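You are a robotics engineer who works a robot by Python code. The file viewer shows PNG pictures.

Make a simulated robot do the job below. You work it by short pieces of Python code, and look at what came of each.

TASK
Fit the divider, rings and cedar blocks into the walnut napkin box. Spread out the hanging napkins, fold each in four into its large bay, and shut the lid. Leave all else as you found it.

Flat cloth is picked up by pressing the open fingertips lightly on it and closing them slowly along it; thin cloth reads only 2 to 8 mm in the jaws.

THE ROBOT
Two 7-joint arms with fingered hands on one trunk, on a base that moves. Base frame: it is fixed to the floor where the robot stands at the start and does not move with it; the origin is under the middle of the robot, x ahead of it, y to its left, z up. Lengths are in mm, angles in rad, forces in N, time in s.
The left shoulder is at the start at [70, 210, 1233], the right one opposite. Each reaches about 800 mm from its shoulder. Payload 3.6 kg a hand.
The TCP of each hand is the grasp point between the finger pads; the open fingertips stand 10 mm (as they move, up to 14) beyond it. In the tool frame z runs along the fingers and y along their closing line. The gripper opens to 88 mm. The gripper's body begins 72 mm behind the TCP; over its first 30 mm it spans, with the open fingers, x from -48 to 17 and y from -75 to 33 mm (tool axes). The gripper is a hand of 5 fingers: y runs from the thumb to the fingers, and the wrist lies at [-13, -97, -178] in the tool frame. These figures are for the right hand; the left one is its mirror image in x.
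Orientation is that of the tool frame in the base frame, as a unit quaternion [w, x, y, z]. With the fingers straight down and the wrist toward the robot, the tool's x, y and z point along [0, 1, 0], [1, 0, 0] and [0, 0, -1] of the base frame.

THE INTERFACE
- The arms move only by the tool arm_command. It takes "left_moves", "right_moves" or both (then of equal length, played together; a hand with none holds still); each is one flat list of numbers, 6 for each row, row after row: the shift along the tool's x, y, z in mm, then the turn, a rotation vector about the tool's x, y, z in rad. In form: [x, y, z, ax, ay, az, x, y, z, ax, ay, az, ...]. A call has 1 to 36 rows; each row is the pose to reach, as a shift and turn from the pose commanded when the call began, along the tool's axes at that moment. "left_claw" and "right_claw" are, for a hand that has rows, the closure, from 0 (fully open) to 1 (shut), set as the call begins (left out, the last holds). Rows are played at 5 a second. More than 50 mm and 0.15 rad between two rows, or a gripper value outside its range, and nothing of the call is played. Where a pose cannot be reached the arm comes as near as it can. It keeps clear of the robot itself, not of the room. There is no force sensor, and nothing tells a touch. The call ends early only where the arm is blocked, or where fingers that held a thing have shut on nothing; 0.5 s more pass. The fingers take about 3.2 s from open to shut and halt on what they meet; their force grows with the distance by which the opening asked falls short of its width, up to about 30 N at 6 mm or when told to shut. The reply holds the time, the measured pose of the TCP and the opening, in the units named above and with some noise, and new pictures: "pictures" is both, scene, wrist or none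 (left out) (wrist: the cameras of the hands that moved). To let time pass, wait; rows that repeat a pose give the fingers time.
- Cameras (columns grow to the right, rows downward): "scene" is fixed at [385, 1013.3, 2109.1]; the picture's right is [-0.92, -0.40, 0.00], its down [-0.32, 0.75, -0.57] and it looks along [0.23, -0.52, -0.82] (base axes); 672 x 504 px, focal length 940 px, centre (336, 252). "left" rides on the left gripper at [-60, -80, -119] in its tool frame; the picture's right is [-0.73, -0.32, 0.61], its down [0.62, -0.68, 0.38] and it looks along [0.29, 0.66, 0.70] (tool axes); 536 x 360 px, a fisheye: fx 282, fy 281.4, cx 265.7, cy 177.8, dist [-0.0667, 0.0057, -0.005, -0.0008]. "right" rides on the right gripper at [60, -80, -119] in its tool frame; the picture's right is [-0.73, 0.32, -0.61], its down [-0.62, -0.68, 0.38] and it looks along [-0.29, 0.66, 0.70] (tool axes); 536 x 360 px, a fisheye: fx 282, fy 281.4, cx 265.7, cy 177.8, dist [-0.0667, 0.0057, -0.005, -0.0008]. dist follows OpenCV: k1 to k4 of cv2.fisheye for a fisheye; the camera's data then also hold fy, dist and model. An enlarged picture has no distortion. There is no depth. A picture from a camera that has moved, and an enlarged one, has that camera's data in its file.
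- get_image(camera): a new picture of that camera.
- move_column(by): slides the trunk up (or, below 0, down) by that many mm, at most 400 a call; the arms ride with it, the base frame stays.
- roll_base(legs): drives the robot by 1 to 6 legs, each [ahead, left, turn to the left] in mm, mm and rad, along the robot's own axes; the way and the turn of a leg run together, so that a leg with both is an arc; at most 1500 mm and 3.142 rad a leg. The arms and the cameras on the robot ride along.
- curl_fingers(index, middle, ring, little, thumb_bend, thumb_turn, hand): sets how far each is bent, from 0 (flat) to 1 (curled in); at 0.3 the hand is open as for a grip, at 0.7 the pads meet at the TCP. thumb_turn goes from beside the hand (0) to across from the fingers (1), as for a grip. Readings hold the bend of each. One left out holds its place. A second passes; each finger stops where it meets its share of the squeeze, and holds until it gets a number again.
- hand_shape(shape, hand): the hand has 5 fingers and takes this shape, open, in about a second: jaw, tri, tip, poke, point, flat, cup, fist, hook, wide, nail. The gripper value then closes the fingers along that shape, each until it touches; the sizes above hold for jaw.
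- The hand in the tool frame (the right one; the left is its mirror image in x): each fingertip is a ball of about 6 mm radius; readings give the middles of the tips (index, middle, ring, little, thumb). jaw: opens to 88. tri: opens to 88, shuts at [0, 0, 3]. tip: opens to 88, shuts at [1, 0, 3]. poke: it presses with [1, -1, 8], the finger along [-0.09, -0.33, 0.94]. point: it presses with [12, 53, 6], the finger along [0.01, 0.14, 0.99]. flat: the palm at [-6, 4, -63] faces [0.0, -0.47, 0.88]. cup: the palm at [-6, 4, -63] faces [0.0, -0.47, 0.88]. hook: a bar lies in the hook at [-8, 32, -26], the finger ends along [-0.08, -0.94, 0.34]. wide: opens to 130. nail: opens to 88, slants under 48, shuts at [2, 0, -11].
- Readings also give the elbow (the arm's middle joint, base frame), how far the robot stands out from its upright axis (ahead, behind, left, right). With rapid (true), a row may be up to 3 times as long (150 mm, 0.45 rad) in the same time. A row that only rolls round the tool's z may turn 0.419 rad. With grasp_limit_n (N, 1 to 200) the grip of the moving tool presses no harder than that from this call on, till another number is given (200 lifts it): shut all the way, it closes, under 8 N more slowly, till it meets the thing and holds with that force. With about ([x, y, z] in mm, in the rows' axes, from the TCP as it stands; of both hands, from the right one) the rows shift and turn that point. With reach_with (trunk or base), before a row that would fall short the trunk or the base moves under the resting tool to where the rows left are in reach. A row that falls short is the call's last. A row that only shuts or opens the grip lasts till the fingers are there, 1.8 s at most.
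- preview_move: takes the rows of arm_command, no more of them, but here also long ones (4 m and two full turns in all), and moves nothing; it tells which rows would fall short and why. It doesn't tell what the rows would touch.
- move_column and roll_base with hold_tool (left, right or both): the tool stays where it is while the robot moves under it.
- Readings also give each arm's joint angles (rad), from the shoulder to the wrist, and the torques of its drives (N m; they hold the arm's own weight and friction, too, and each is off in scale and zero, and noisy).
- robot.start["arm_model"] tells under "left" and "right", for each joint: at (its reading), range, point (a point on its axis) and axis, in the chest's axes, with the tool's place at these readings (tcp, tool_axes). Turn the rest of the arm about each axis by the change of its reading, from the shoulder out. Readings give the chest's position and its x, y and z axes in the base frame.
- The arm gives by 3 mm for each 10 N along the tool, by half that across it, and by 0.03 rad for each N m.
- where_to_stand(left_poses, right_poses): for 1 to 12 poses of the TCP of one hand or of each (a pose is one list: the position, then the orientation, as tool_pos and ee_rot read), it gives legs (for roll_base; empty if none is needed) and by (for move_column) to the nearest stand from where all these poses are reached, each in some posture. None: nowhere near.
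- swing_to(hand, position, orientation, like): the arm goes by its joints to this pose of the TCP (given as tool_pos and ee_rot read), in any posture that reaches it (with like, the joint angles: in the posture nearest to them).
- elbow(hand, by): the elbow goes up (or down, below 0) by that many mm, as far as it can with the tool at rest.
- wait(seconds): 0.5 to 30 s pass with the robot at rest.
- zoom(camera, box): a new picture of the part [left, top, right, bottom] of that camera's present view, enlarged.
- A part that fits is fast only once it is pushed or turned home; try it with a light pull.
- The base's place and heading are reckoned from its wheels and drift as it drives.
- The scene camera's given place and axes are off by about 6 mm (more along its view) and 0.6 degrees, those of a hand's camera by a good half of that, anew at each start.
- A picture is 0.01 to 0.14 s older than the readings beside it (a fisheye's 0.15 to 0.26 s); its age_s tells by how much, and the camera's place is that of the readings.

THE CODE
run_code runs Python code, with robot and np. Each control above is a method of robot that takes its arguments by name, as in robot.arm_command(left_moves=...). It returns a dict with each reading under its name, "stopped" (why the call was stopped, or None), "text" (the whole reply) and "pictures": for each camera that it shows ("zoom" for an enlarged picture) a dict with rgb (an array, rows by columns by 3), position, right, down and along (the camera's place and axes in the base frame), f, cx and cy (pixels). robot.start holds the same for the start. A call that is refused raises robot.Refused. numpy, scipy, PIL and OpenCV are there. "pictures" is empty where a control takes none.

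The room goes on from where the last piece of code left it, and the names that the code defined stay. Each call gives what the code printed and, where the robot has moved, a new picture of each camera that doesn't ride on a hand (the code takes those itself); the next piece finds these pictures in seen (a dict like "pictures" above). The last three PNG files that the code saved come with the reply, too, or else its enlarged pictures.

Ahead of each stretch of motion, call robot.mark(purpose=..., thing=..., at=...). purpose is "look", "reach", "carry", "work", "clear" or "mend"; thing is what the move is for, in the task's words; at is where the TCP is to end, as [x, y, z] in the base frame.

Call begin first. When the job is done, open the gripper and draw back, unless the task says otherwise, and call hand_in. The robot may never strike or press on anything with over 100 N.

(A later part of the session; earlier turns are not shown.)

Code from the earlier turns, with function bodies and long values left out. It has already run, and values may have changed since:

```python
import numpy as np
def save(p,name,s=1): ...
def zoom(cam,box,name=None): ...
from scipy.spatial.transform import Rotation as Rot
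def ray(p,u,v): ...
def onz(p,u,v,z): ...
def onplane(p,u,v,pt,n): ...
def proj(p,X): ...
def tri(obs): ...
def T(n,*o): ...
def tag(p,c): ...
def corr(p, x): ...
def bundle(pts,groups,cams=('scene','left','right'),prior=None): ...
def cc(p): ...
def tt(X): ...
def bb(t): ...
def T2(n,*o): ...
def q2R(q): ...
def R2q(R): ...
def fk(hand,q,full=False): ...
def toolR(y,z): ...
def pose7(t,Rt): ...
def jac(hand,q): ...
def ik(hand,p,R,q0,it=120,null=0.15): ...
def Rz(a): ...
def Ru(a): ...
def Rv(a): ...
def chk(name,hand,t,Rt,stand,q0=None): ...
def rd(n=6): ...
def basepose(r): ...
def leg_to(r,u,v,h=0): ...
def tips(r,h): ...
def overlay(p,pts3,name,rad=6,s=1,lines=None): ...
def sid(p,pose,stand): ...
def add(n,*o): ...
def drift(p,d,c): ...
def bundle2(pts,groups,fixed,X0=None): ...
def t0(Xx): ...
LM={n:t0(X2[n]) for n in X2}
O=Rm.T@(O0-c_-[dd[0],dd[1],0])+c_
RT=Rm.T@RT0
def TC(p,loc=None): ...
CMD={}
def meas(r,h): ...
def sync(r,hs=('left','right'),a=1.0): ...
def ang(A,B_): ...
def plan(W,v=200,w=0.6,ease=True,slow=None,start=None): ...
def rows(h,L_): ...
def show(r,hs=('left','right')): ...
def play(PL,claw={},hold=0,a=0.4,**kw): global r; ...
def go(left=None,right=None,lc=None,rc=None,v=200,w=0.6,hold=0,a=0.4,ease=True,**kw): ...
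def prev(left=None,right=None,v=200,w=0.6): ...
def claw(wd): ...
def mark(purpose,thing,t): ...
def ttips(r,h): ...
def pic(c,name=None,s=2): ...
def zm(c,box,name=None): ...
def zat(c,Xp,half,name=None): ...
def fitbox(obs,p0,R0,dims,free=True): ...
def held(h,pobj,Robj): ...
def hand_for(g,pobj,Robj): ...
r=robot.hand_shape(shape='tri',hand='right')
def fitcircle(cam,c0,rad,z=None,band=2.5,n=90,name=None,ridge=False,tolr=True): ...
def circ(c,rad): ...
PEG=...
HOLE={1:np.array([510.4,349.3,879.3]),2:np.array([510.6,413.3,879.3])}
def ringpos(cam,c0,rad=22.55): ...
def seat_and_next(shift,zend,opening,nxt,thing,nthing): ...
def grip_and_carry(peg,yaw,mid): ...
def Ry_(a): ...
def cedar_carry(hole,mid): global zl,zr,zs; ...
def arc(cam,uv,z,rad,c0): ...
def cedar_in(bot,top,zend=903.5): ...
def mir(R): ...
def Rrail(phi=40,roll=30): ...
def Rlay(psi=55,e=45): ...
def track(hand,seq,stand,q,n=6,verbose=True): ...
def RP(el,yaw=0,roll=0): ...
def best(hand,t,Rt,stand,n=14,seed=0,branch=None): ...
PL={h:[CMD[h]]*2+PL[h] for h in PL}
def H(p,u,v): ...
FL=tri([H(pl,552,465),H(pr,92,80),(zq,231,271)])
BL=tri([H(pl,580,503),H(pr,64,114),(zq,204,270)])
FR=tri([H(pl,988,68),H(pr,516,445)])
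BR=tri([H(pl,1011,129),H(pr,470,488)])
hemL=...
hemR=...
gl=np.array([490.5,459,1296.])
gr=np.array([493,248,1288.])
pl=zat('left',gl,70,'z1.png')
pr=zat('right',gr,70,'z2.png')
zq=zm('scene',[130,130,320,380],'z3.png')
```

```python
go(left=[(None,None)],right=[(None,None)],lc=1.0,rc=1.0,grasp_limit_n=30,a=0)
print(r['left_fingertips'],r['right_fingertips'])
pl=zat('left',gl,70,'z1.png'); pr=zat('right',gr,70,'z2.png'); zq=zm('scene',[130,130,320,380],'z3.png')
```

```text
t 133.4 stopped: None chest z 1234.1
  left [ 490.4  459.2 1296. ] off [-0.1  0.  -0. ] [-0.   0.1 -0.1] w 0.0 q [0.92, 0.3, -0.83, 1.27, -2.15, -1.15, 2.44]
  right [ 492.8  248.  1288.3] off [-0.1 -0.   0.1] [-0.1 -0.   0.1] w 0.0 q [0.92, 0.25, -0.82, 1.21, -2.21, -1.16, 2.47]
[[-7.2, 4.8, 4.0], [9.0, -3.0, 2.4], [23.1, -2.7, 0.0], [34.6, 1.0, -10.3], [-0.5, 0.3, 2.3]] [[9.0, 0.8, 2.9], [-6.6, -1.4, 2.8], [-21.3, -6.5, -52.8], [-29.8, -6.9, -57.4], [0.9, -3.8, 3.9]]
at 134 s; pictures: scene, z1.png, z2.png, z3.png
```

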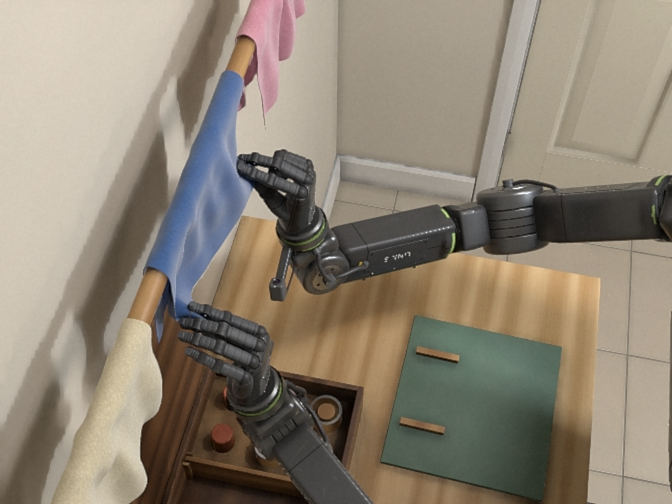

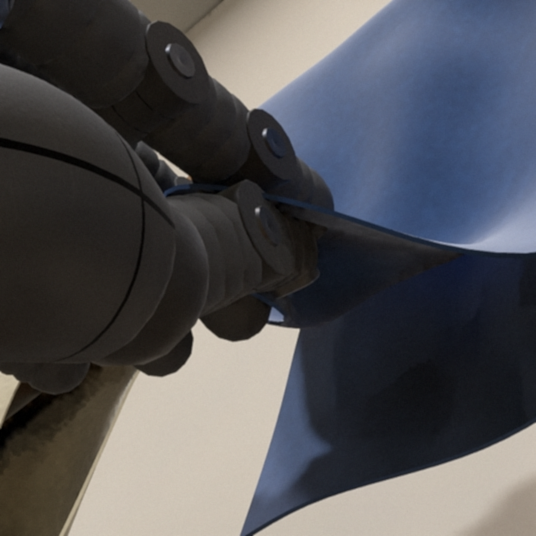

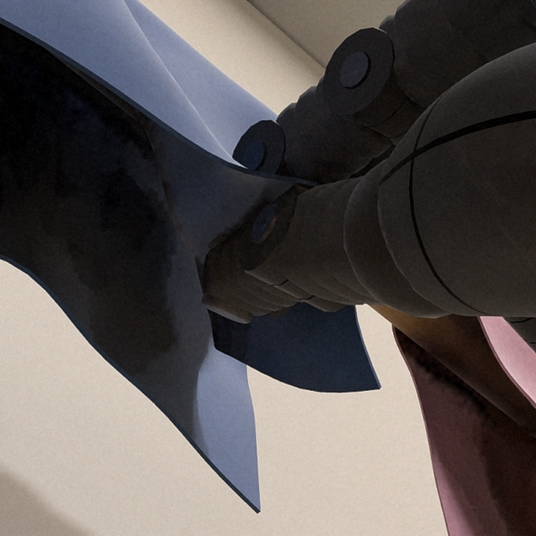

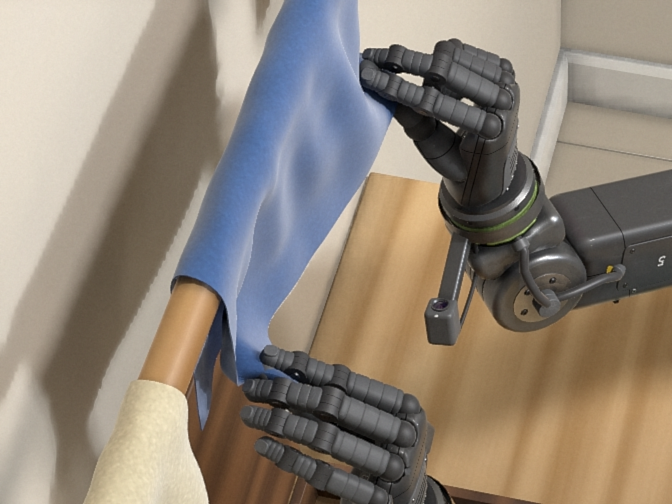

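```python
def both(u,z,el,vc,hw,yaw=0,dz=(0,0),roll=0):
    R_=RP(el,yaw,roll); return ([u,vc+hw,z+dz[0]],mir(R_)),([u,vc-hw,z+dz[1]],R_)
def seq(*a): return dict(left=[x[0] for x in a],right=[x[1] for x in a])
pull=seq(both(440,1315,24,353.5,104),both(370,1340,-5,353.5,104),both(300,1345,-35,353.5,104),both(275,1320,-55,353.5,104))
prev(**pull)
for st in [(-215,550,0,1233),(-215,550,0,1300),(-245,550,0,1233),(-245,550,0,1290)]:
    print(st)
    for n,t,R_ in [('over',[305,440,1130],RP(-70)),('lay',[35,440,860],RP(-90)),('lay',[35,440,860],RP(-90,35)),('lay',[35,440,860],RP(-100,0)),('fold',[280,430,865],RP(-90)),('bay',[500,520,880],RP(-70)),('bay',[500,520,990],RP(-70))]:
        q,err,m,e_=best('right',t,R_,st,n=4,branch=-1); print(f'   {n} err {err:.0f} m {m:.2f}',np.round(q,2).tolist())
```

```text
17 rows: left hand would fall short: row 11, 12, 13, 14, 15, 16, 17 (row 11: the arm would meet the robot's body; short by 6.0 mm and 0.035 rad; another posture of the arm reaches the last pose; with reach_with the robot looks for a place from which the rows are in reach)
right hand would fall short: row 11, 12, 13, 14, 15, 16, 17 (row 11: the arm would meet the robot's body; short by 6.0 mm and 0.035 rad; another posture of the arm reaches the last pose; with reach_with the robot looks for a place from which the rows are in reach)
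left fingertips at the last pose, as now bent (base frame): [[508.0, 569.0, 1319.0], [497.0, 583.0, 1315.0], [494.0, 597.0, 1318.0], [487.0, 608.0, 1328.0], [501.0, 574.0, 1318.0]]
right fingertips at the last pose, as now bent (base frame): [[544.0, 381.0, 1318.0], [545.0, 365.0, 1317.0], [513.0, 344.0, 1360.0], [512.0, 335.0, 1364.0], [542.0, 373.0, 1315.0]]
(-215, 550, 0, 1233)
   over err 0 m 0.11 [2.02, 0.73, -1.95, 2.23, 0.76, -1.3, 1.7]
   lay err 24 m 0.00 [-0.6, 0.3, -0.59, 2.51, -0.47, -1.35, 0.59]
   lay err 36 m 0.00 [-0.39, 0.73, -0.6, 2.51, 0.1, -1.18, 0.35]
   lay err 13 m 0.00 [-0.69, -0.21, -0.35, 2.51, -0.41, -1.41, 0.02]
   fold err 0 m 0.17 [1.03, 0.72, -1.55, 1.93, 0.42, -1.24, 1.4]
   bay err 0 m 0.50 [1.04, 0.1, -1.31, 0.86, 0.1, -0.78, 1.23]
   bay err 0 m 0.40 [1.22, 0.22, -1.34, 1.14, 0.32, -1.01, 1.16]
(-215, 550, 0, 1300)
   over err 0 m 0.03 [1.68, 0.76, -1.82, 2.23, 0.51, -1.38, 1.67]
   lay err 0 m 0.18 [-0.57, 0.4, -0.62, 2.33, -0.49, -1.17, 0.79]
   lay err 0 m 0.17 [0.43, 0.99, -1.61, 2.34, -0.18, -1.0, 1.13]
   lay err 0 m 0.12 [-0.61, 0.1, -0.41, 2.33, -0.33, -1.29, 0.38]
   fold err 0 m 0.27 [0.8, 0.66, -1.43, 1.76, 0.27, -1.14, 1.34]
   bay err 0 m 0.32 [0.99, -0.08, -1.31, 0.43, -0.05, -0.52, 1.36]
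   bay err 0 m 0.53 [1.1, 0.16, -1.31, 1.0, 0.19, -0.89, 1.19]
(-245, 550, 0, 1233)
   over err 0 m 0.13 [1.9, 0.73, -1.84, 2.12, 0.74, -1.29, 1.59]
   lay err 0 m 0.01 [-0.5, 0.25, -0.54, 2.5, -0.39, -1.4, 0.53]
   lay err 0 m 0.01 [0.66, 1.04, -1.62, 2.51, 0.07, -1.11, 1.08]
   lay err 10 m 0.00 [-0.6, -0.37, -0.26, 2.48, -0.41, -1.41, -0.14]
   fold err 0 m 0.23 [1.05, 0.68, -1.53, 1.81, 0.47, -1.19, 1.35]
   bay err 0 m 0.35 [1.11, -0.05, -1.32, 0.5, 0.18, -0.59, 1.17]
   bay err 0 m 0.52 [1.26, 0.12, -1.33, 0.91, 0.37, -0.89, 1.08]
(-245, 550, 0, 1290)
   over err 0 m 0.07 [1.62, 0.75, -1.72, 2.12, 0.54, -1.34, 1.56]
   lay err 0 m 0.19 [-0.58, 0.2, -0.46, 2.32, -0.41, -1.15, 0.52]
   lay err 0 m 0.19 [0.55, 0.99, -1.62, 2.33, -0.06, -0.99, 1.1]
   lay err 0 m 0.05 [-0.52, 0.03, -0.37, 2.31, -0.29, -1.36, 0.3]
   fold err 0 m 0.31 [0.87, 0.63, -1.44, 1.67, 0.34, -1.1, 1.3]
   bay err 20 m 0.03 [1.05, -0.28, 0.37, 0.07, -1.52, -0.28, 1.15]
   bay err 0 m 0.46 [1.17, 0.06, -1.32, 0.77, 0.27, -0.77, 1.12]
at 134 s; pictures: scene
```

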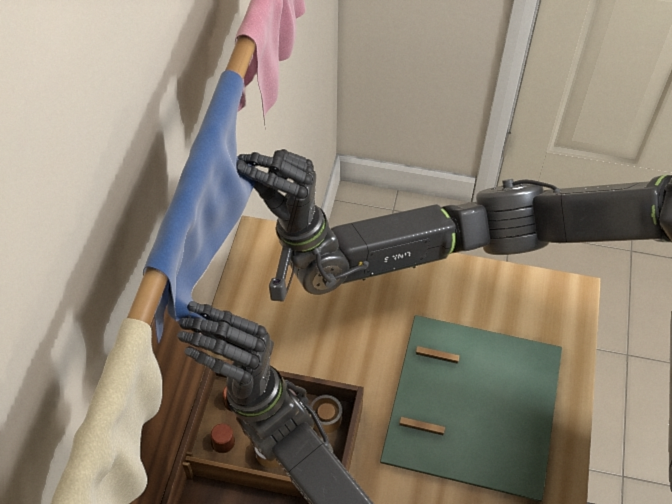

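```python
for st in [(-300,550,0,1233),(-300,550,0,1280),(-340,550,0,1233)]:
    print(st)
    for n,t,R_ in [('over',[305,440,1130],RP(-60)),('mid',[170,440,990],RP(-70)),('lay',[35,440,860],RP(-80)),('lay',[35,440,860],RP(-90)),('lay',[35,440,860],RP(-90,35)),('fold',[280,430,865],RP(-90))]:
        q,err,m,e_=best('right',t,R_,st,n=4,branch=-1); print(f'   {n} err {err:.0f} m {m:.2f}',np.round(q,2).tolist())
pull=seq(both(450,1312,28,353.5,104),both(400,1332,8,353.5,104))
prev(**pull)
mark('carry','blue napkin',[400,250,1332])
go(**pull,v=110,w=0.5)
print(r['left_fingertips'],r['right_fingertips'])
pl=pic('left','z1.png'); pr=pic('right','z2.png'); zq=zm('scene',[130,60,400,380],'z3.png')
```

```text
(-300, 550, 0, 1233)
   over err 0 m 0.09 [1.51, 0.71, -1.49, 1.99, 0.41, -1.32, 1.39]
   mid err 1 m 0.00 [0.03, -0.1, -0.31, 2.34, -0.31, -1.41, 0.15]
   lay err 0 m 0.12 [-0.41, 0.26, -0.52, 2.4, -0.43, -1.22, 0.58]
   lay err 0 m 0.04 [-0.41, -0.03, -0.35, 2.39, -0.33, -1.38, 0.22]
   lay err 0 m 0.14 [0.83, 1.0, -1.63, 2.37, 0.25, -1.02, 1.04]
   fold err 0 m 0.33 [1.09, 0.59, -1.5, 1.57, 0.55, -1.09, 1.22]
(-300, 550, 0, 1280)
   over err 0 m 0.10 [1.28, 0.7, -1.37, 1.98, 0.25, -1.31, 1.35]
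   mid err 0 m 0.13 [-0.02, 0.07, -0.38, 2.26, -0.29, -1.28, 0.35]
   lay err 0 m 0.26 [-0.38, 0.37, -0.59, 2.25, -0.48, -1.11, 0.78]
   lay err 0 m 0.17 [-0.4, 0.12, -0.41, 2.26, -0.31, -1.25, 0.42]
   lay err 0 m 0.27 [0.72, 0.96, -1.62, 2.24, 0.14, -0.93, 1.05]
   fold err 0 m 0.40 [0.97, 0.54, -1.45, 1.46, 0.46, -1.01, 1.2]
(-340, 550, 0, 1233)
   over err 0 m 0.18 [1.46, 0.65, -1.42, 1.82, 0.4, -1.23, 1.3]
   mid err 0 m 0.00 [0.17, -0.01, -0.32, 2.2, -0.24, -1.41, 0.26]
   lay err 0 m 0.20 [-0.33, 0.13, -0.42, 2.31, -0.36, -1.2, 0.42]
   lay err 0 m 0.00 [-0.27, -0.04, -0.32, 2.29, -0.28, -1.41, 0.21]
   lay err 0 m 0.25 [0.47, 0.91, -1.11, 2.26, 0.42, -1.06, 0.67]
   fold err 0 m 0.40 [1.11, 0.5, -1.48, 1.37, 0.62, -1.01, 1.11]
7 rows: every row is in reach
left fingertips at the last pose, as now bent (base frame): [[627.0, 595.0, 1337.0], [624.0, 610.0, 1329.0], [618.0, 623.0, 1330.0], [605.0, 633.0, 1330.0], [624.0, 600.0, 1332.0]]
right fingertips at the last pose, as now bent (base frame): [[666.0, 407.0, 1334.0], [670.0, 392.0, 1331.0], [619.0, 367.0, 1319.0], [617.0, 357.0, 1318.0], [670.0, 400.0, 1329.0]]
t 135.9 stopped: None chest z 1233.2
  left [ 399.5  457.1 1332.3] off [-0.5 -0.4  0.3] [ 0.1 -0.2  0. ] w 0.0 q [0.63, 0.3, -0.53, 2.15, -1.03, -0.68, 1.12]
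  right [ 400.   249.7 1331.6] off [ 0.   0.2 -0.4] [-0.2 -0.1 -0.2] w 0.0 q [0.62, 0.24, -0.53, 2.13, -1.05, -0.66, 1.08]
[[-7.2, 4.8, 4.0], [9.0, -3.0, 2.4], [23.1, -2.7, 0.0], [34.6, 1.0, -10.3], [-0.7, 0.4, 1.7]] [[9.3, 1.9, 3.9], [-8.0, -3.0, 1.4], [-22.0, -3.7, -54.5], [-30.8, -4.4, -59.1], [0.9, -2.9, 3.2]]
at 137 s; pictures: scene, z1.png, z2.png, z3.png
```

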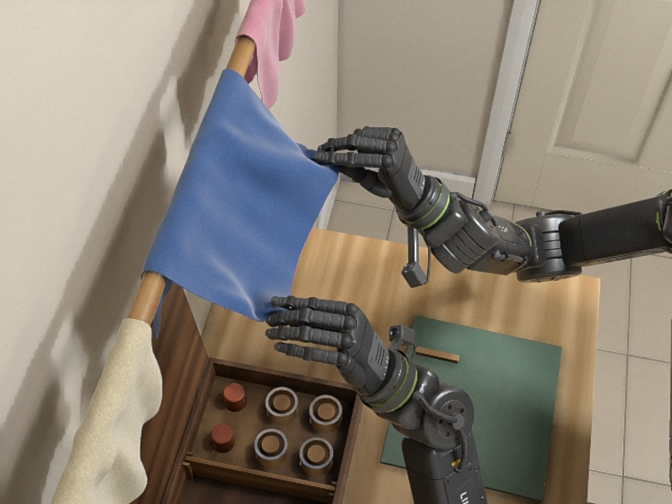

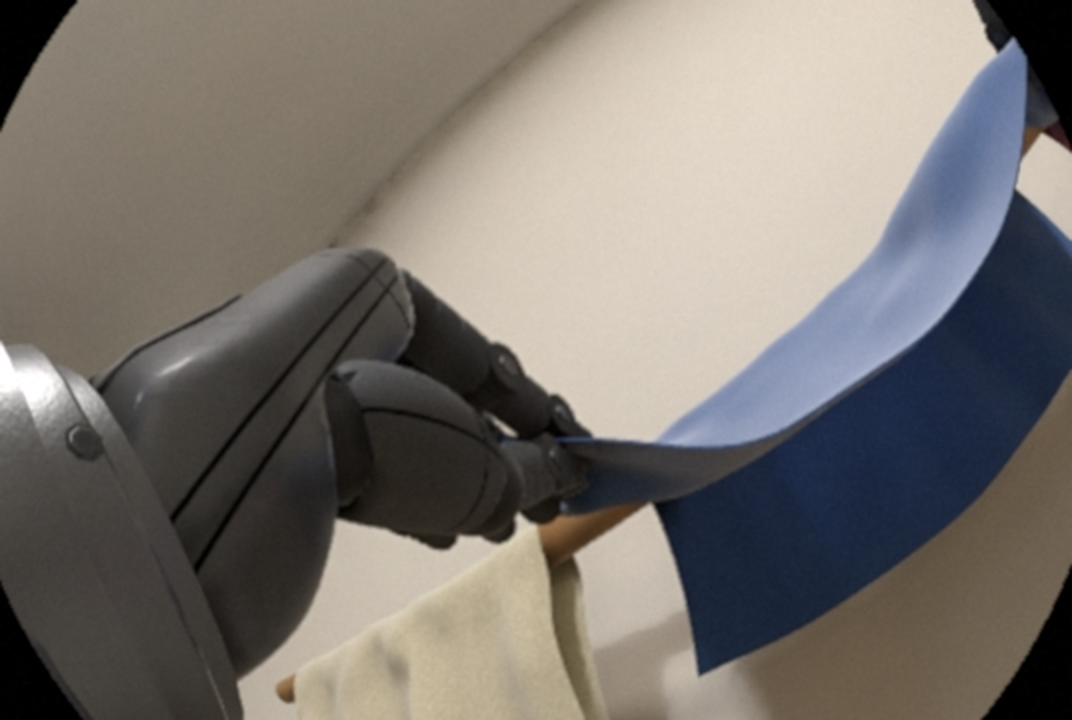

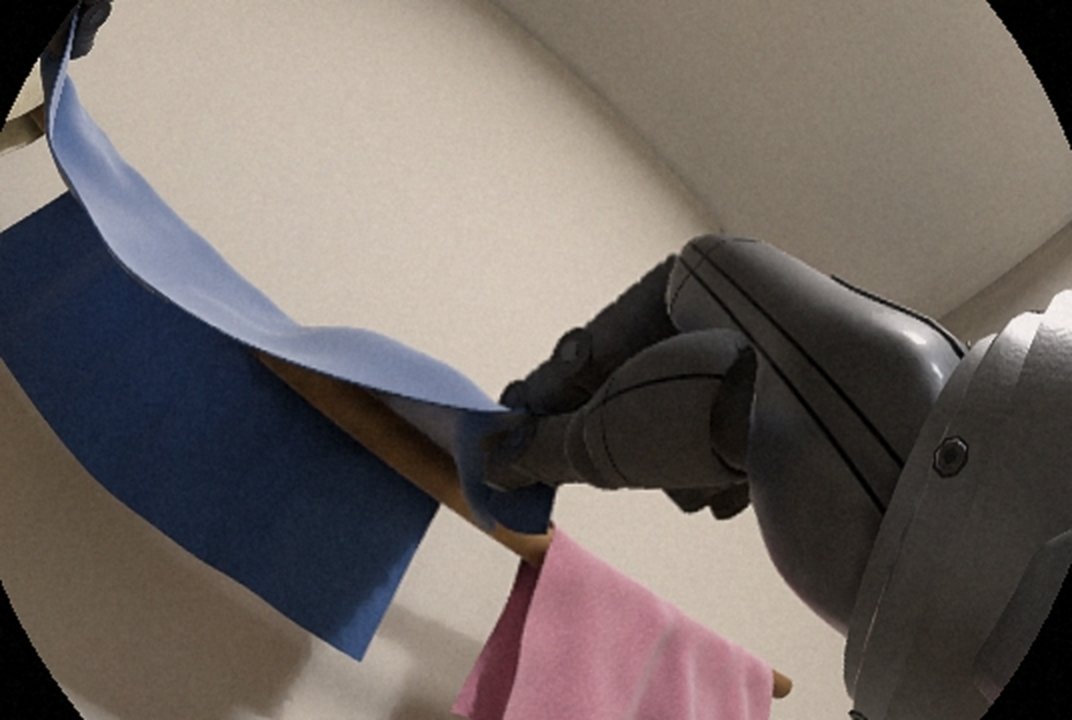

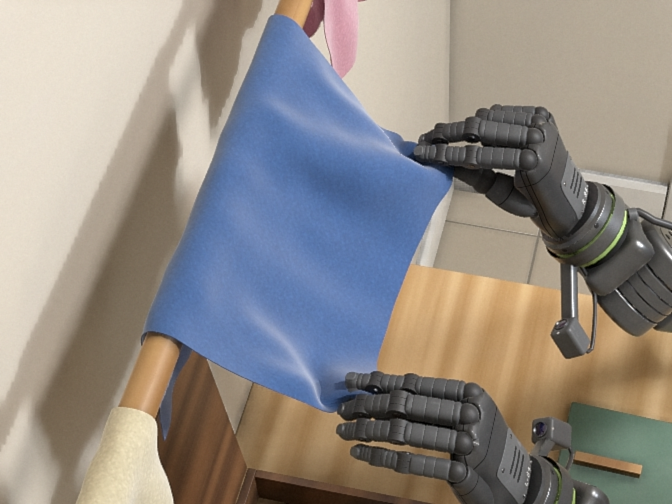

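```python
print('back corners',tri([H(pl,700,676),(zq,165,440)]),onplane(pr,180,330.5,[530,0,0],[1,0,0]),onplane(pl,350,338,[530,0,0],[1,0,0]))
def where(r):
    x,y,th=basepose(r); return tt([x,y,0])[:2],np.degrees(th-np.arctan2(RT[1,0],RT[0,0]))
print(where(r))
def roll(legs):
    global r
    b0=basepose(r); old={h:(bb(CMD[h][0]),RT@CMD[h][1]) for h in CMD}
    r=robot.roll_base(legs=[[float(a) for a in l] for l in legs]); b1=basepose(r)
    Rm=Rot.from_rotvec([0,0,b1[2]-b0[2]]).as_matrix()
    for h in CMD:
        p=Rm@(old[h][0]-[b0[0],b0[1],0])+[b1[0],b1[1],0]; CMD[h]=(tt(p),RT.T@Rm@old[h][1])
    show(r); sync(r,a=0.6); print('base',where(r))
mark('carry','blue napkin',[230,450,1332])
roll([[-170,0,0],[0,198,0]])
pl=pic('left','z1.png'); pr=pic('right','z2.png')
```

```text
back corners (array([ 519.4,  488.7, 1290.3]), [0.6, 0.6]) [ 530.   218.6 1289.3] [ 530.   493.4 1292.3]
(array([-159.1,  348.8]), np.float64(-0.04442713301028718))
t 140.2 stopped: None chest z 1233.2
  left [ 227.4  663.6 1332. ] off [-0.1  2.  -0.1] [ 0.  -0.1  0.3] w 0.0 q [0.63, 0.3, -0.53, 2.15, -1.03, -0.68, 1.12]
  right [ 228.   456.1 1332.1] off [0.1 2.2 0.3] [-0.2 -0.   0. ] w 0.0 q [0.62, 0.24, -0.53, 2.14, -1.04, -0.66, 1.08]
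base (array([-331.3,  552.5]), np.float64(0.012868646502795192))
at 141 s; pictures: scene, z1.png, z2.png
```

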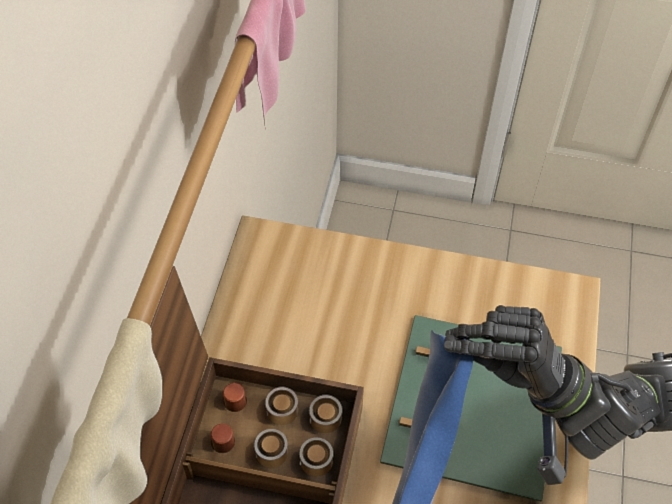

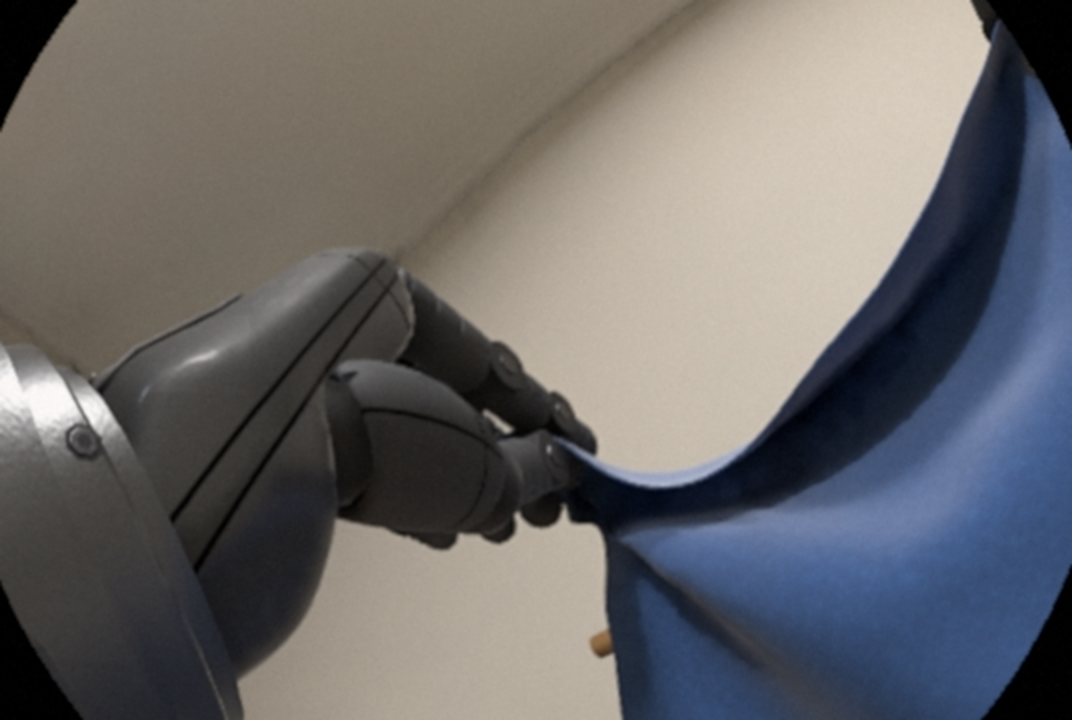

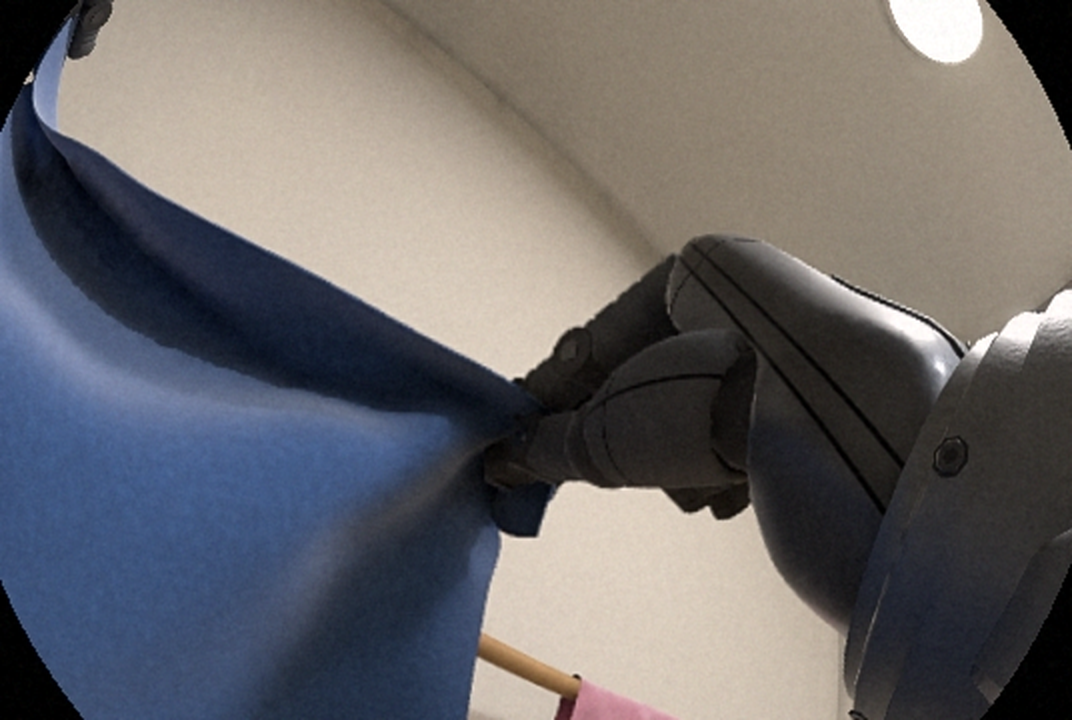

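```python
VC=548
A=seq(both(270,1260,-22,554,106,5),both(295,1135,-52,VC,109,12))
lay=seq(both(290,1095,-55,VC,109,12),both(168,975,-68,VC,109,22),both(52,866,-80,VC,109,28),both(42,862,-80,VC,109,28))
prev(left=A['left']+lay['left'],right=A['right']+lay['right'])
mark('carry','blue napkin',[295,VC-109,1135])
go(**A,v=170,w=0.6)
pl=pic('left','z1.png'); pr=pic('right','z2.png')
```

```text
21 rows: every row is in reach
left fingertips at the last pose, as now bent (base frame): [[236.0, 713.0, 858.0], [231.0, 731.0, 859.0], [236.0, 744.0, 861.0], [240.0, 755.0, 871.0], [234.0, 719.0, 861.0]]
right fingertips at the last pose, as now bent (base frame): [[274.0, 517.0, 858.0], [279.0, 499.0, 859.0], [281.0, 482.0, 915.0], [286.0, 475.0, 919.0], [275.0, 509.0, 858.0]]
t 146.0 stopped: None chest z 1233.5
  left [ 295.1  656.3 1135.3] off [ 0.1 -0.7  0.3] [0.1 0.  0.2] w 0.0 q [0.8, 0.5, -0.63, 1.98, 0.21, -1.15, 0.65]
  right [ 295.1  437.8 1134.5] off [ 0.1 -1.2 -0.5] [-0.3 -0.2 -0.1] w 0.0 q [0.77, 0.5, -0.59, 1.98, 0.22, -1.14, 0.62]
at 147 s; pictures: scene, z1.png, z2.png
```

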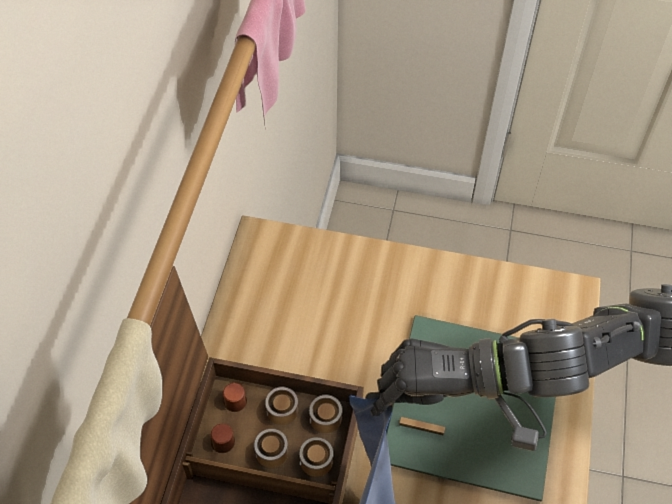

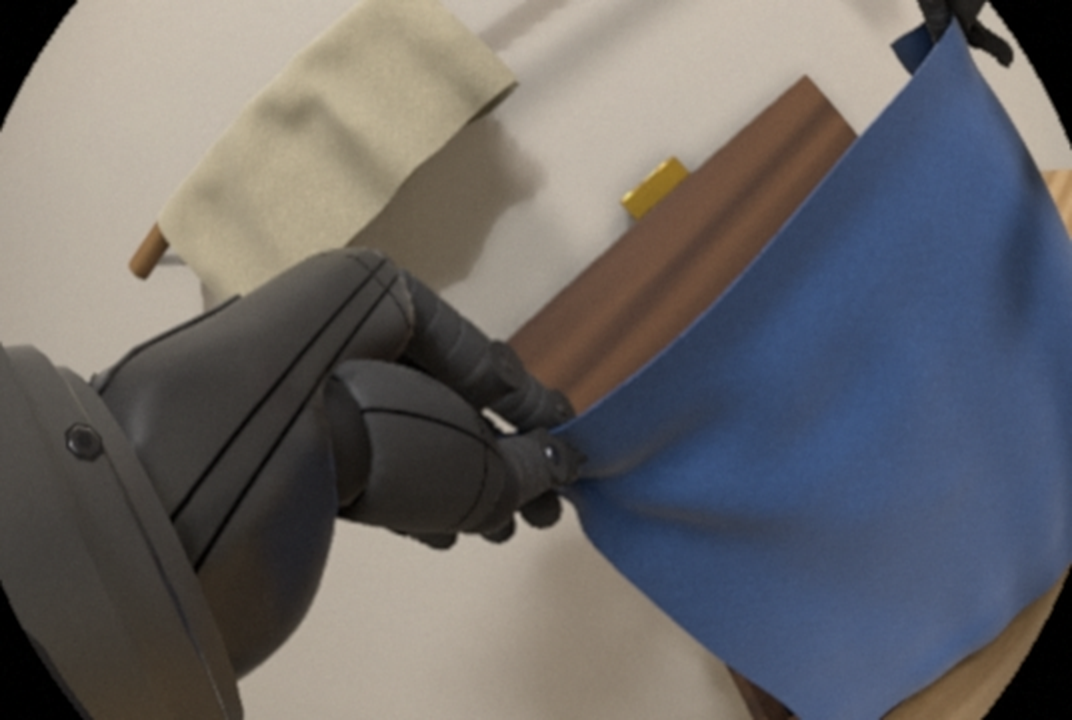

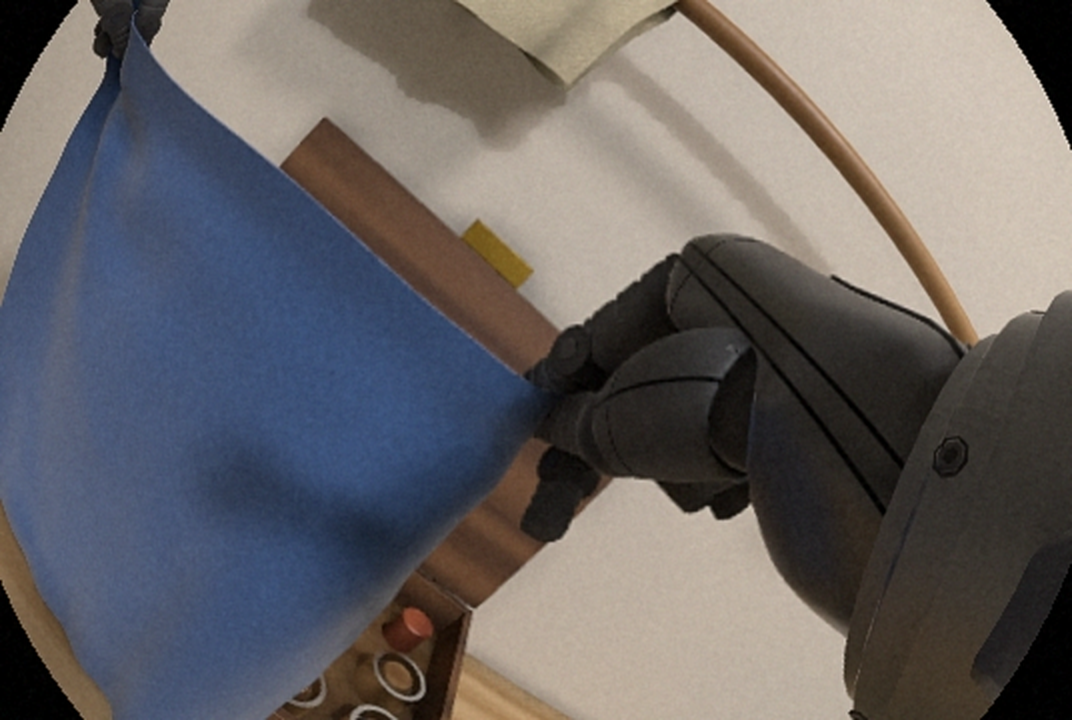

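```python
print(r['left_fingertips'],r['right_fingertips'],r['right_bend'])
print('lidR',onplane(pl,403,37,LM['lidR'],[1,0,0]),LM['lidR'],'lidL',onplane(pr,162.5,58.5,LM['lidL'],[1,0,0]),LM['lidL'])
print('tab',tri([H(pl,672,157),H(pr,533,269)]),tri([H(pl,620,199),H(pr,477,219)]))
print('ced1',onz(pr,207.5,311.5,907.2),HOLE[1],'ring',onz(pr,199.5,338,908.5),PEG[1])
za=zm('left',[430,0,520,90],'z1.png'); zb=zm('right',[220,160,330,280],'z2.png'); zq=zm('scene',[320,370,440,504],'z3.png')
```

```text
[[-7.8, 6.6, 5.2], [8.8, -4.3, 2.9], [23.1, -2.7, 0.0], [34.6, 1.0, -10.3], [-0.8, 3.4, 0.4]] [[8.5, 0.7, 2.5], [-9.8, -16.6, -6.9], [-22.0, -3.7, -54.5], [-30.8, -4.4, -59.1], [-0.2, 14.5, -2.9]] [0.7, 0.79, 1.0, 1.0, 0.7, 1.0]
lidR [ 583.9  309.7 1143.5] [ 583.9  306.7 1144.6] lidL [ 582.8  696.1 1143.4] [ 582.8  690.  1144.6]
tab (array([ 581.3,  475.8, 1165. ]), [0.7, 0.7]) (array([ 575.8,  533.3, 1165.6]), [1.0, 1.0])
ced1 [502.7 355.9 907.2] [510.4 349.3 879.3] ring [434.7 354.2 908.5] [440.5 349.4 906.3]
at 150 s; pictures: z1.png, z2.png, z3.png
```

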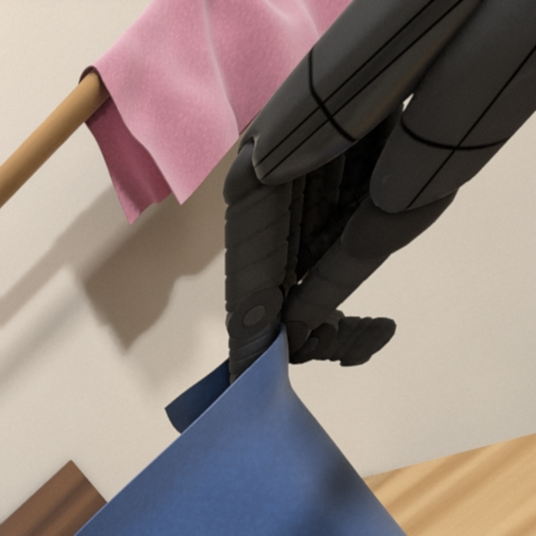

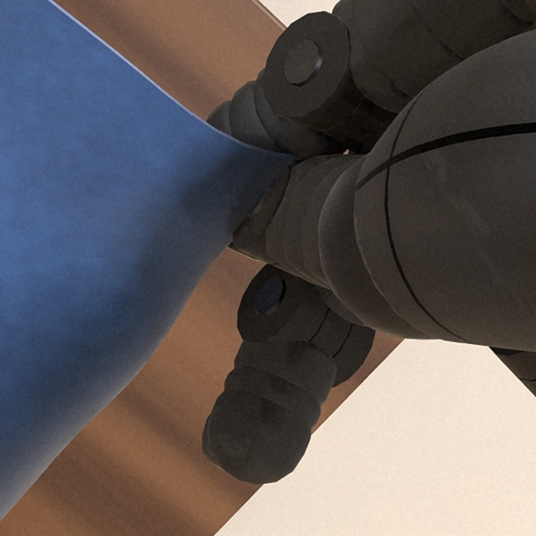

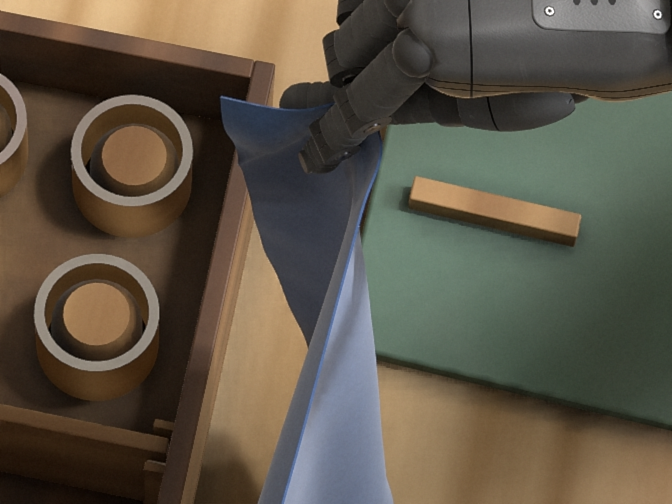

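```python
def reloc(du,dv,dth=0.0,c=(400,500)):
    "landmarks are seen at model + (du,dv), turned dth deg about c"
    global O,RT
    old={h:(bb(CMD[h][0]),RT@CMD[h][1]) for h in CMD}
    c3=np.array([c[0],c[1],0.]); Rm=Rz(dth); On=bb(c3+[du,dv,0]-Rm@c3); RT=RT@Rm; O=On
    for h in CMD: CMD[h]=(tt(old[h][0]),RT.T@old[h][1])
reloc(-6,5)
VC=546
lay=seq(both(285,1095,-55,VC,109,12),both(165,975,-68,VC,109,20),both(55,868,-80,VC,109,25),both(45,863,-80,VC,109,25))
mark('work','blue napkin',[45,VC-109,863])
go(**lay,v=[90,120,120,50],w=0.5)
print(r['left_fingertips'],r['right_fingertips'])
pl=pic('left','z1.png'); pr=pic('right','z2.png')
```

```text
t 154.7 stopped: None chest z 1232.7
  left [ 45.8 655.2 862.9] off [ 0.8  0.2 -0.1] [-0.1 -0.3  0. ] w 0.0 q [0.07, 0.83, -0.82, 2.34, 0.06, -1.03, 0.75]
  right [ 45.1 437.4 863.1] off [0.1 0.4 0.1] [ 0.1 -0.1 -0. ] w 0.0 q [0.04, 0.81, -0.79, 2.34, 0.06, -1.04, 0.72]
[[-7.8, 6.6, 5.2], [8.8, -4.3, 2.9], [23.1, -2.7, 0.0], [34.6, 1.0, -10.3], [-1.0, 5.1, 0.7]] [[8.7, -0.1, 2.8], [-9.6, -15.7, -6.8], [-22.0, -3.7, -54.5], [-30.8, -4.4, -59.1], [-0.6, 14.9, -3.8]]
at 155 s; pictures: scene, z1.png, z2.png
```

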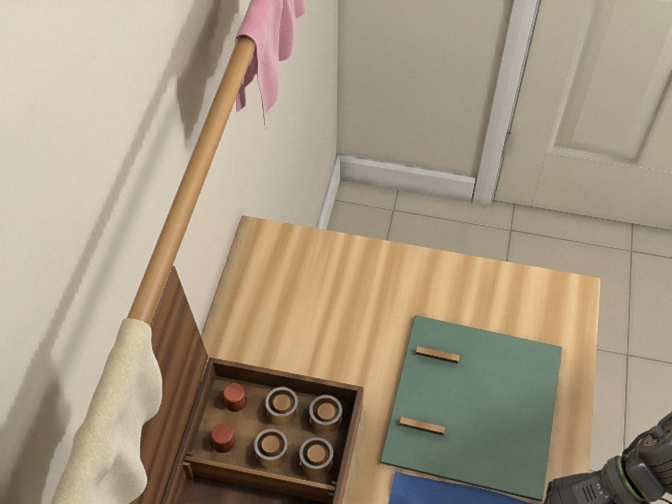

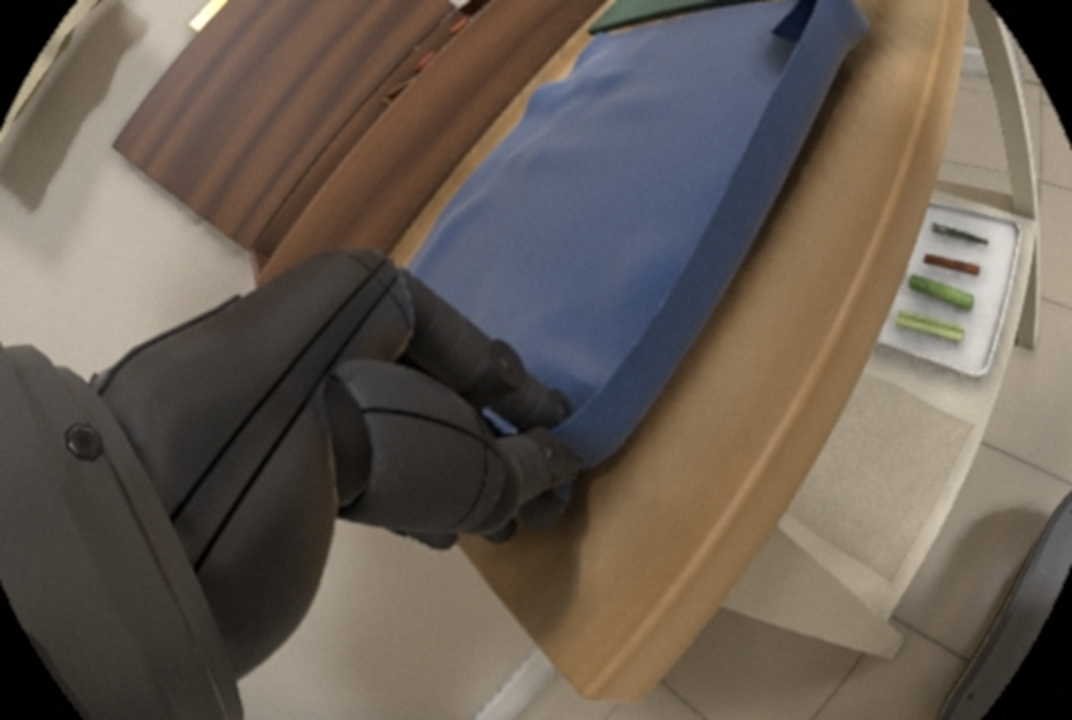

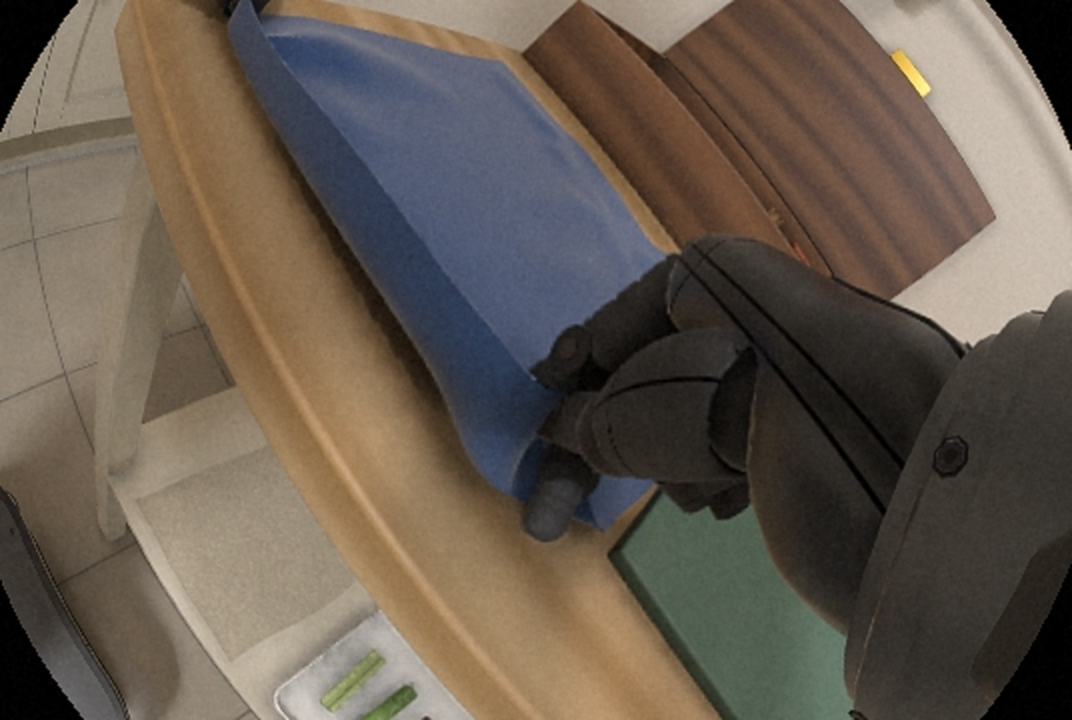

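```python
ps=pic('scene')
print('far right',onz(ps,395,473,849),onz(pl,596/2,36/2,849),'far left',onz(pr,499/2,60/2,849))
print('table edge',onz(pr,420/2,612/2,847),onz(pl,675/2,652/2,847),'matNL',onz(pr,609/2,555/2,855),LM['matNL'])
mark('clear','blue napkin',[45,VC-109,863])
go(left=[(None,None)],right=[(None,None)],lc=claw(44),rc=claw(44),a=0)
print(r['left_fingertips'],r['right_fingertips'])
pl=pic('left','z1.png'); pr=pic('right','z2.png')
```

```text
far right [267.9 395.2 849. ] [284.8 389.6 849. ] far left [277.1 664.8 849. ]
table edge [ -1.8 421.5 847. ] [ -6.8 672.8 847. ] matNL [ 60.3 394.7 855. ] [ 63.1 393.7 855.1]
t 156.9 stopped: None chest z 1232.8
  left [ 45.6 655.1 864. ] off [0.3 0.  1. ] [0.  0.1 0. ] w 44.4 q [0.07, 0.83, -0.82, 2.34, 0.06, -1.04, 0.74]
  right [ 44.8 437.  863.7] off [-0.2 -0.1  0.7] [ 0.2 -0.   0. ] w 42.0 q [0.04, 0.81, -0.79, 2.35, 0.07, -1.04, 0.72]
[[-4.7, 27.6, 3.1], [9.1, 28.4, 3.9], [22.7, 28.7, 1.1], [36.3, 30.5, -10.1], [-0.5, -29.0, 2.2]] [[6.5, 28.0, 3.8], [-8.4, 28.3, 4.2], [-20.6, -5.0, -47.2], [-31.1, -7.7, -52.1], [0.2, -26.0, 1.7]]
at 157 s; pictures: scene, z1.png, z2.png
```

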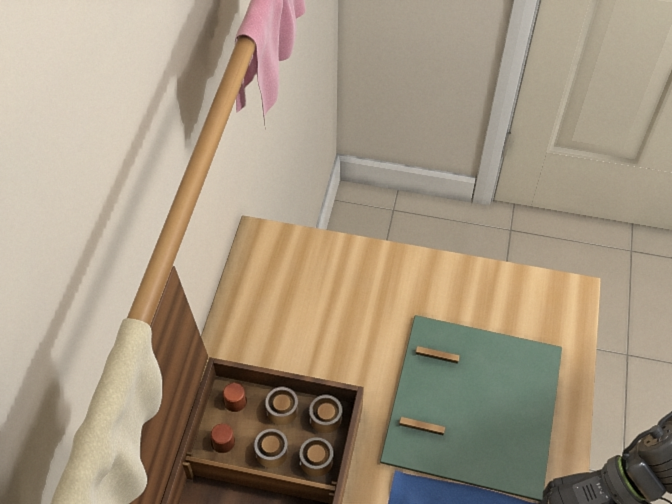

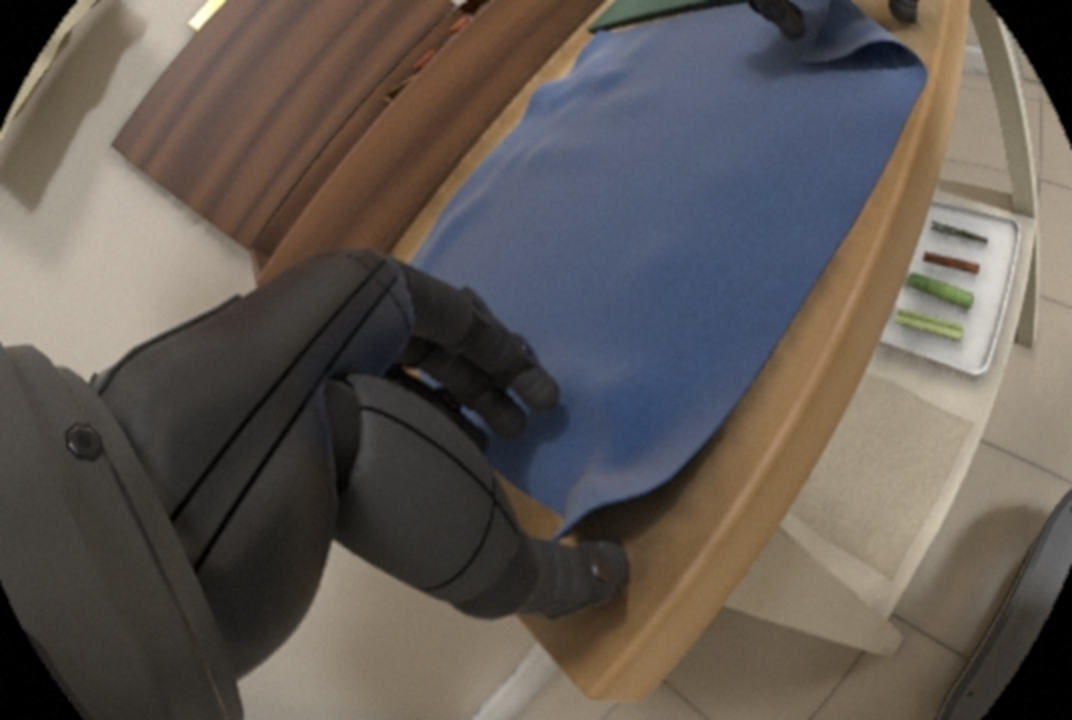

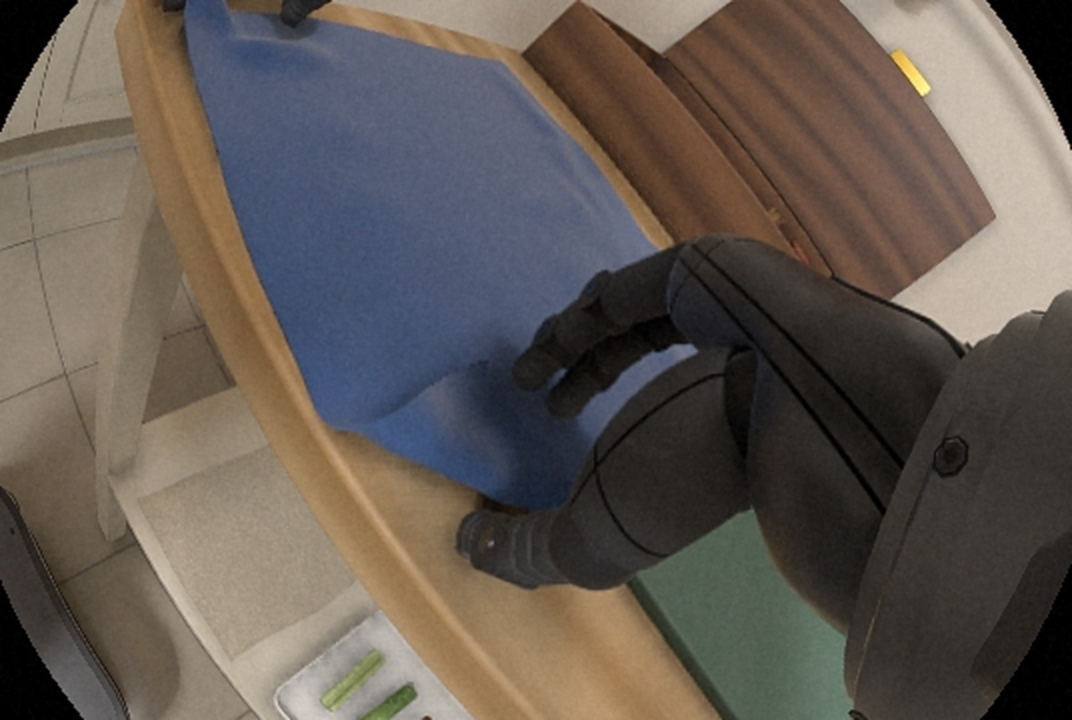

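```python
za=zm('left',[390,0,480,70],'z1.png'); zb=zm('right',[150,160,330,300],'z2.png')
```

```text
at 157 s; pictures: z1.png, z2.png
```

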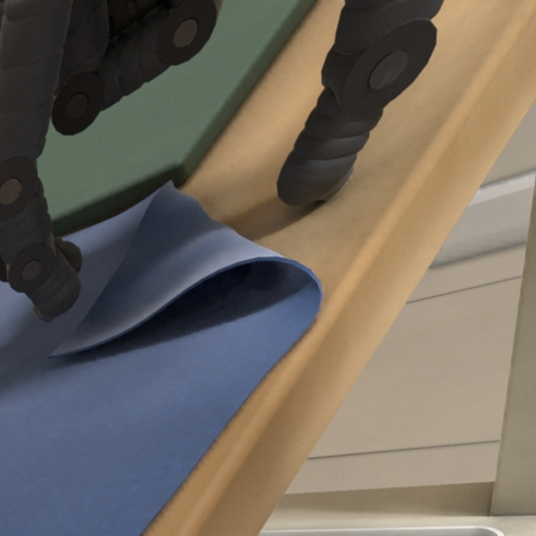

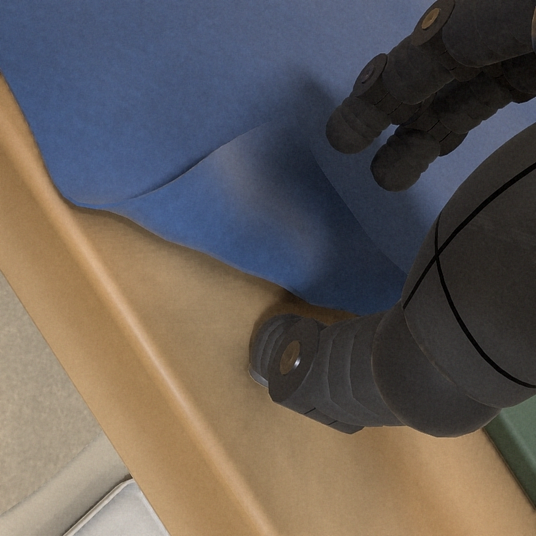

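```python
print('tip',tri([(za,50,356),(zb,295,113)]),onz(za,50,356,851),onz(zb,295,113,851))
print('loop',tri([(za,321,295),(zb,75,206)]),'top',tri([(za,262,258),(zb,130,199)]))
print('side end',onz(za,170,181,851),onz(zb,400,272,851))
print('near hem',[onz(pl,u/2,v/2,849)[:2] for u,v in [(880,185),(800,305),(740,400)]],[onz(pr,u/2,v/2,849)[:2] for u,v in [(310,400),(260,285),(215,140)]])
print(ttips(r,'right'),ttips(r,'left'))
print('table z check',tri([(za,183,166),(pr,609/2,555/2)]))
```

```text
tip (array([ 68.6, 467.3, 852.6]), [0.7, 0.7]) [ 69.4 465.7 851. ] [ 71.8 467.6 851. ]
loop (array([  5.2, 470.6, 851.4]), [0.2, 0.2]) top (array([ 13.8, 466.3, 859.2]), [3.4, 3.4])
side end [ 69.3 393.6 851. ] [ 70.8 420.3 851. ]
near hem [array([ 10. , 532.7]), array([ 17.9, 581. ]), array([ 19.7, 612.4])] [array([  5.7, 479.6]), array([  9.5, 515. ]), array([ 17.5, 574.4])]
[[ 67.6 454.9 864.9]
 [ 74.3 441.5 864.5]
 [ 41.6 412.6 909.2]
 [ 42.8 401.6 913.5]
 [ 21.8 426.6 857.4]] [[ 68.8 639.1 865.7]
 [ 75.4 651.3 865.1]
 [ 81.  663.7 867.9]
 [ 86.6 676.1 879.2]
 [ 19.9 666.5 856.8]]
table z check (array([ 65.5, 392.3, 852.3]), [0.8, 0.8])
at 157 s; pictures: none, as the robot has not moved
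```

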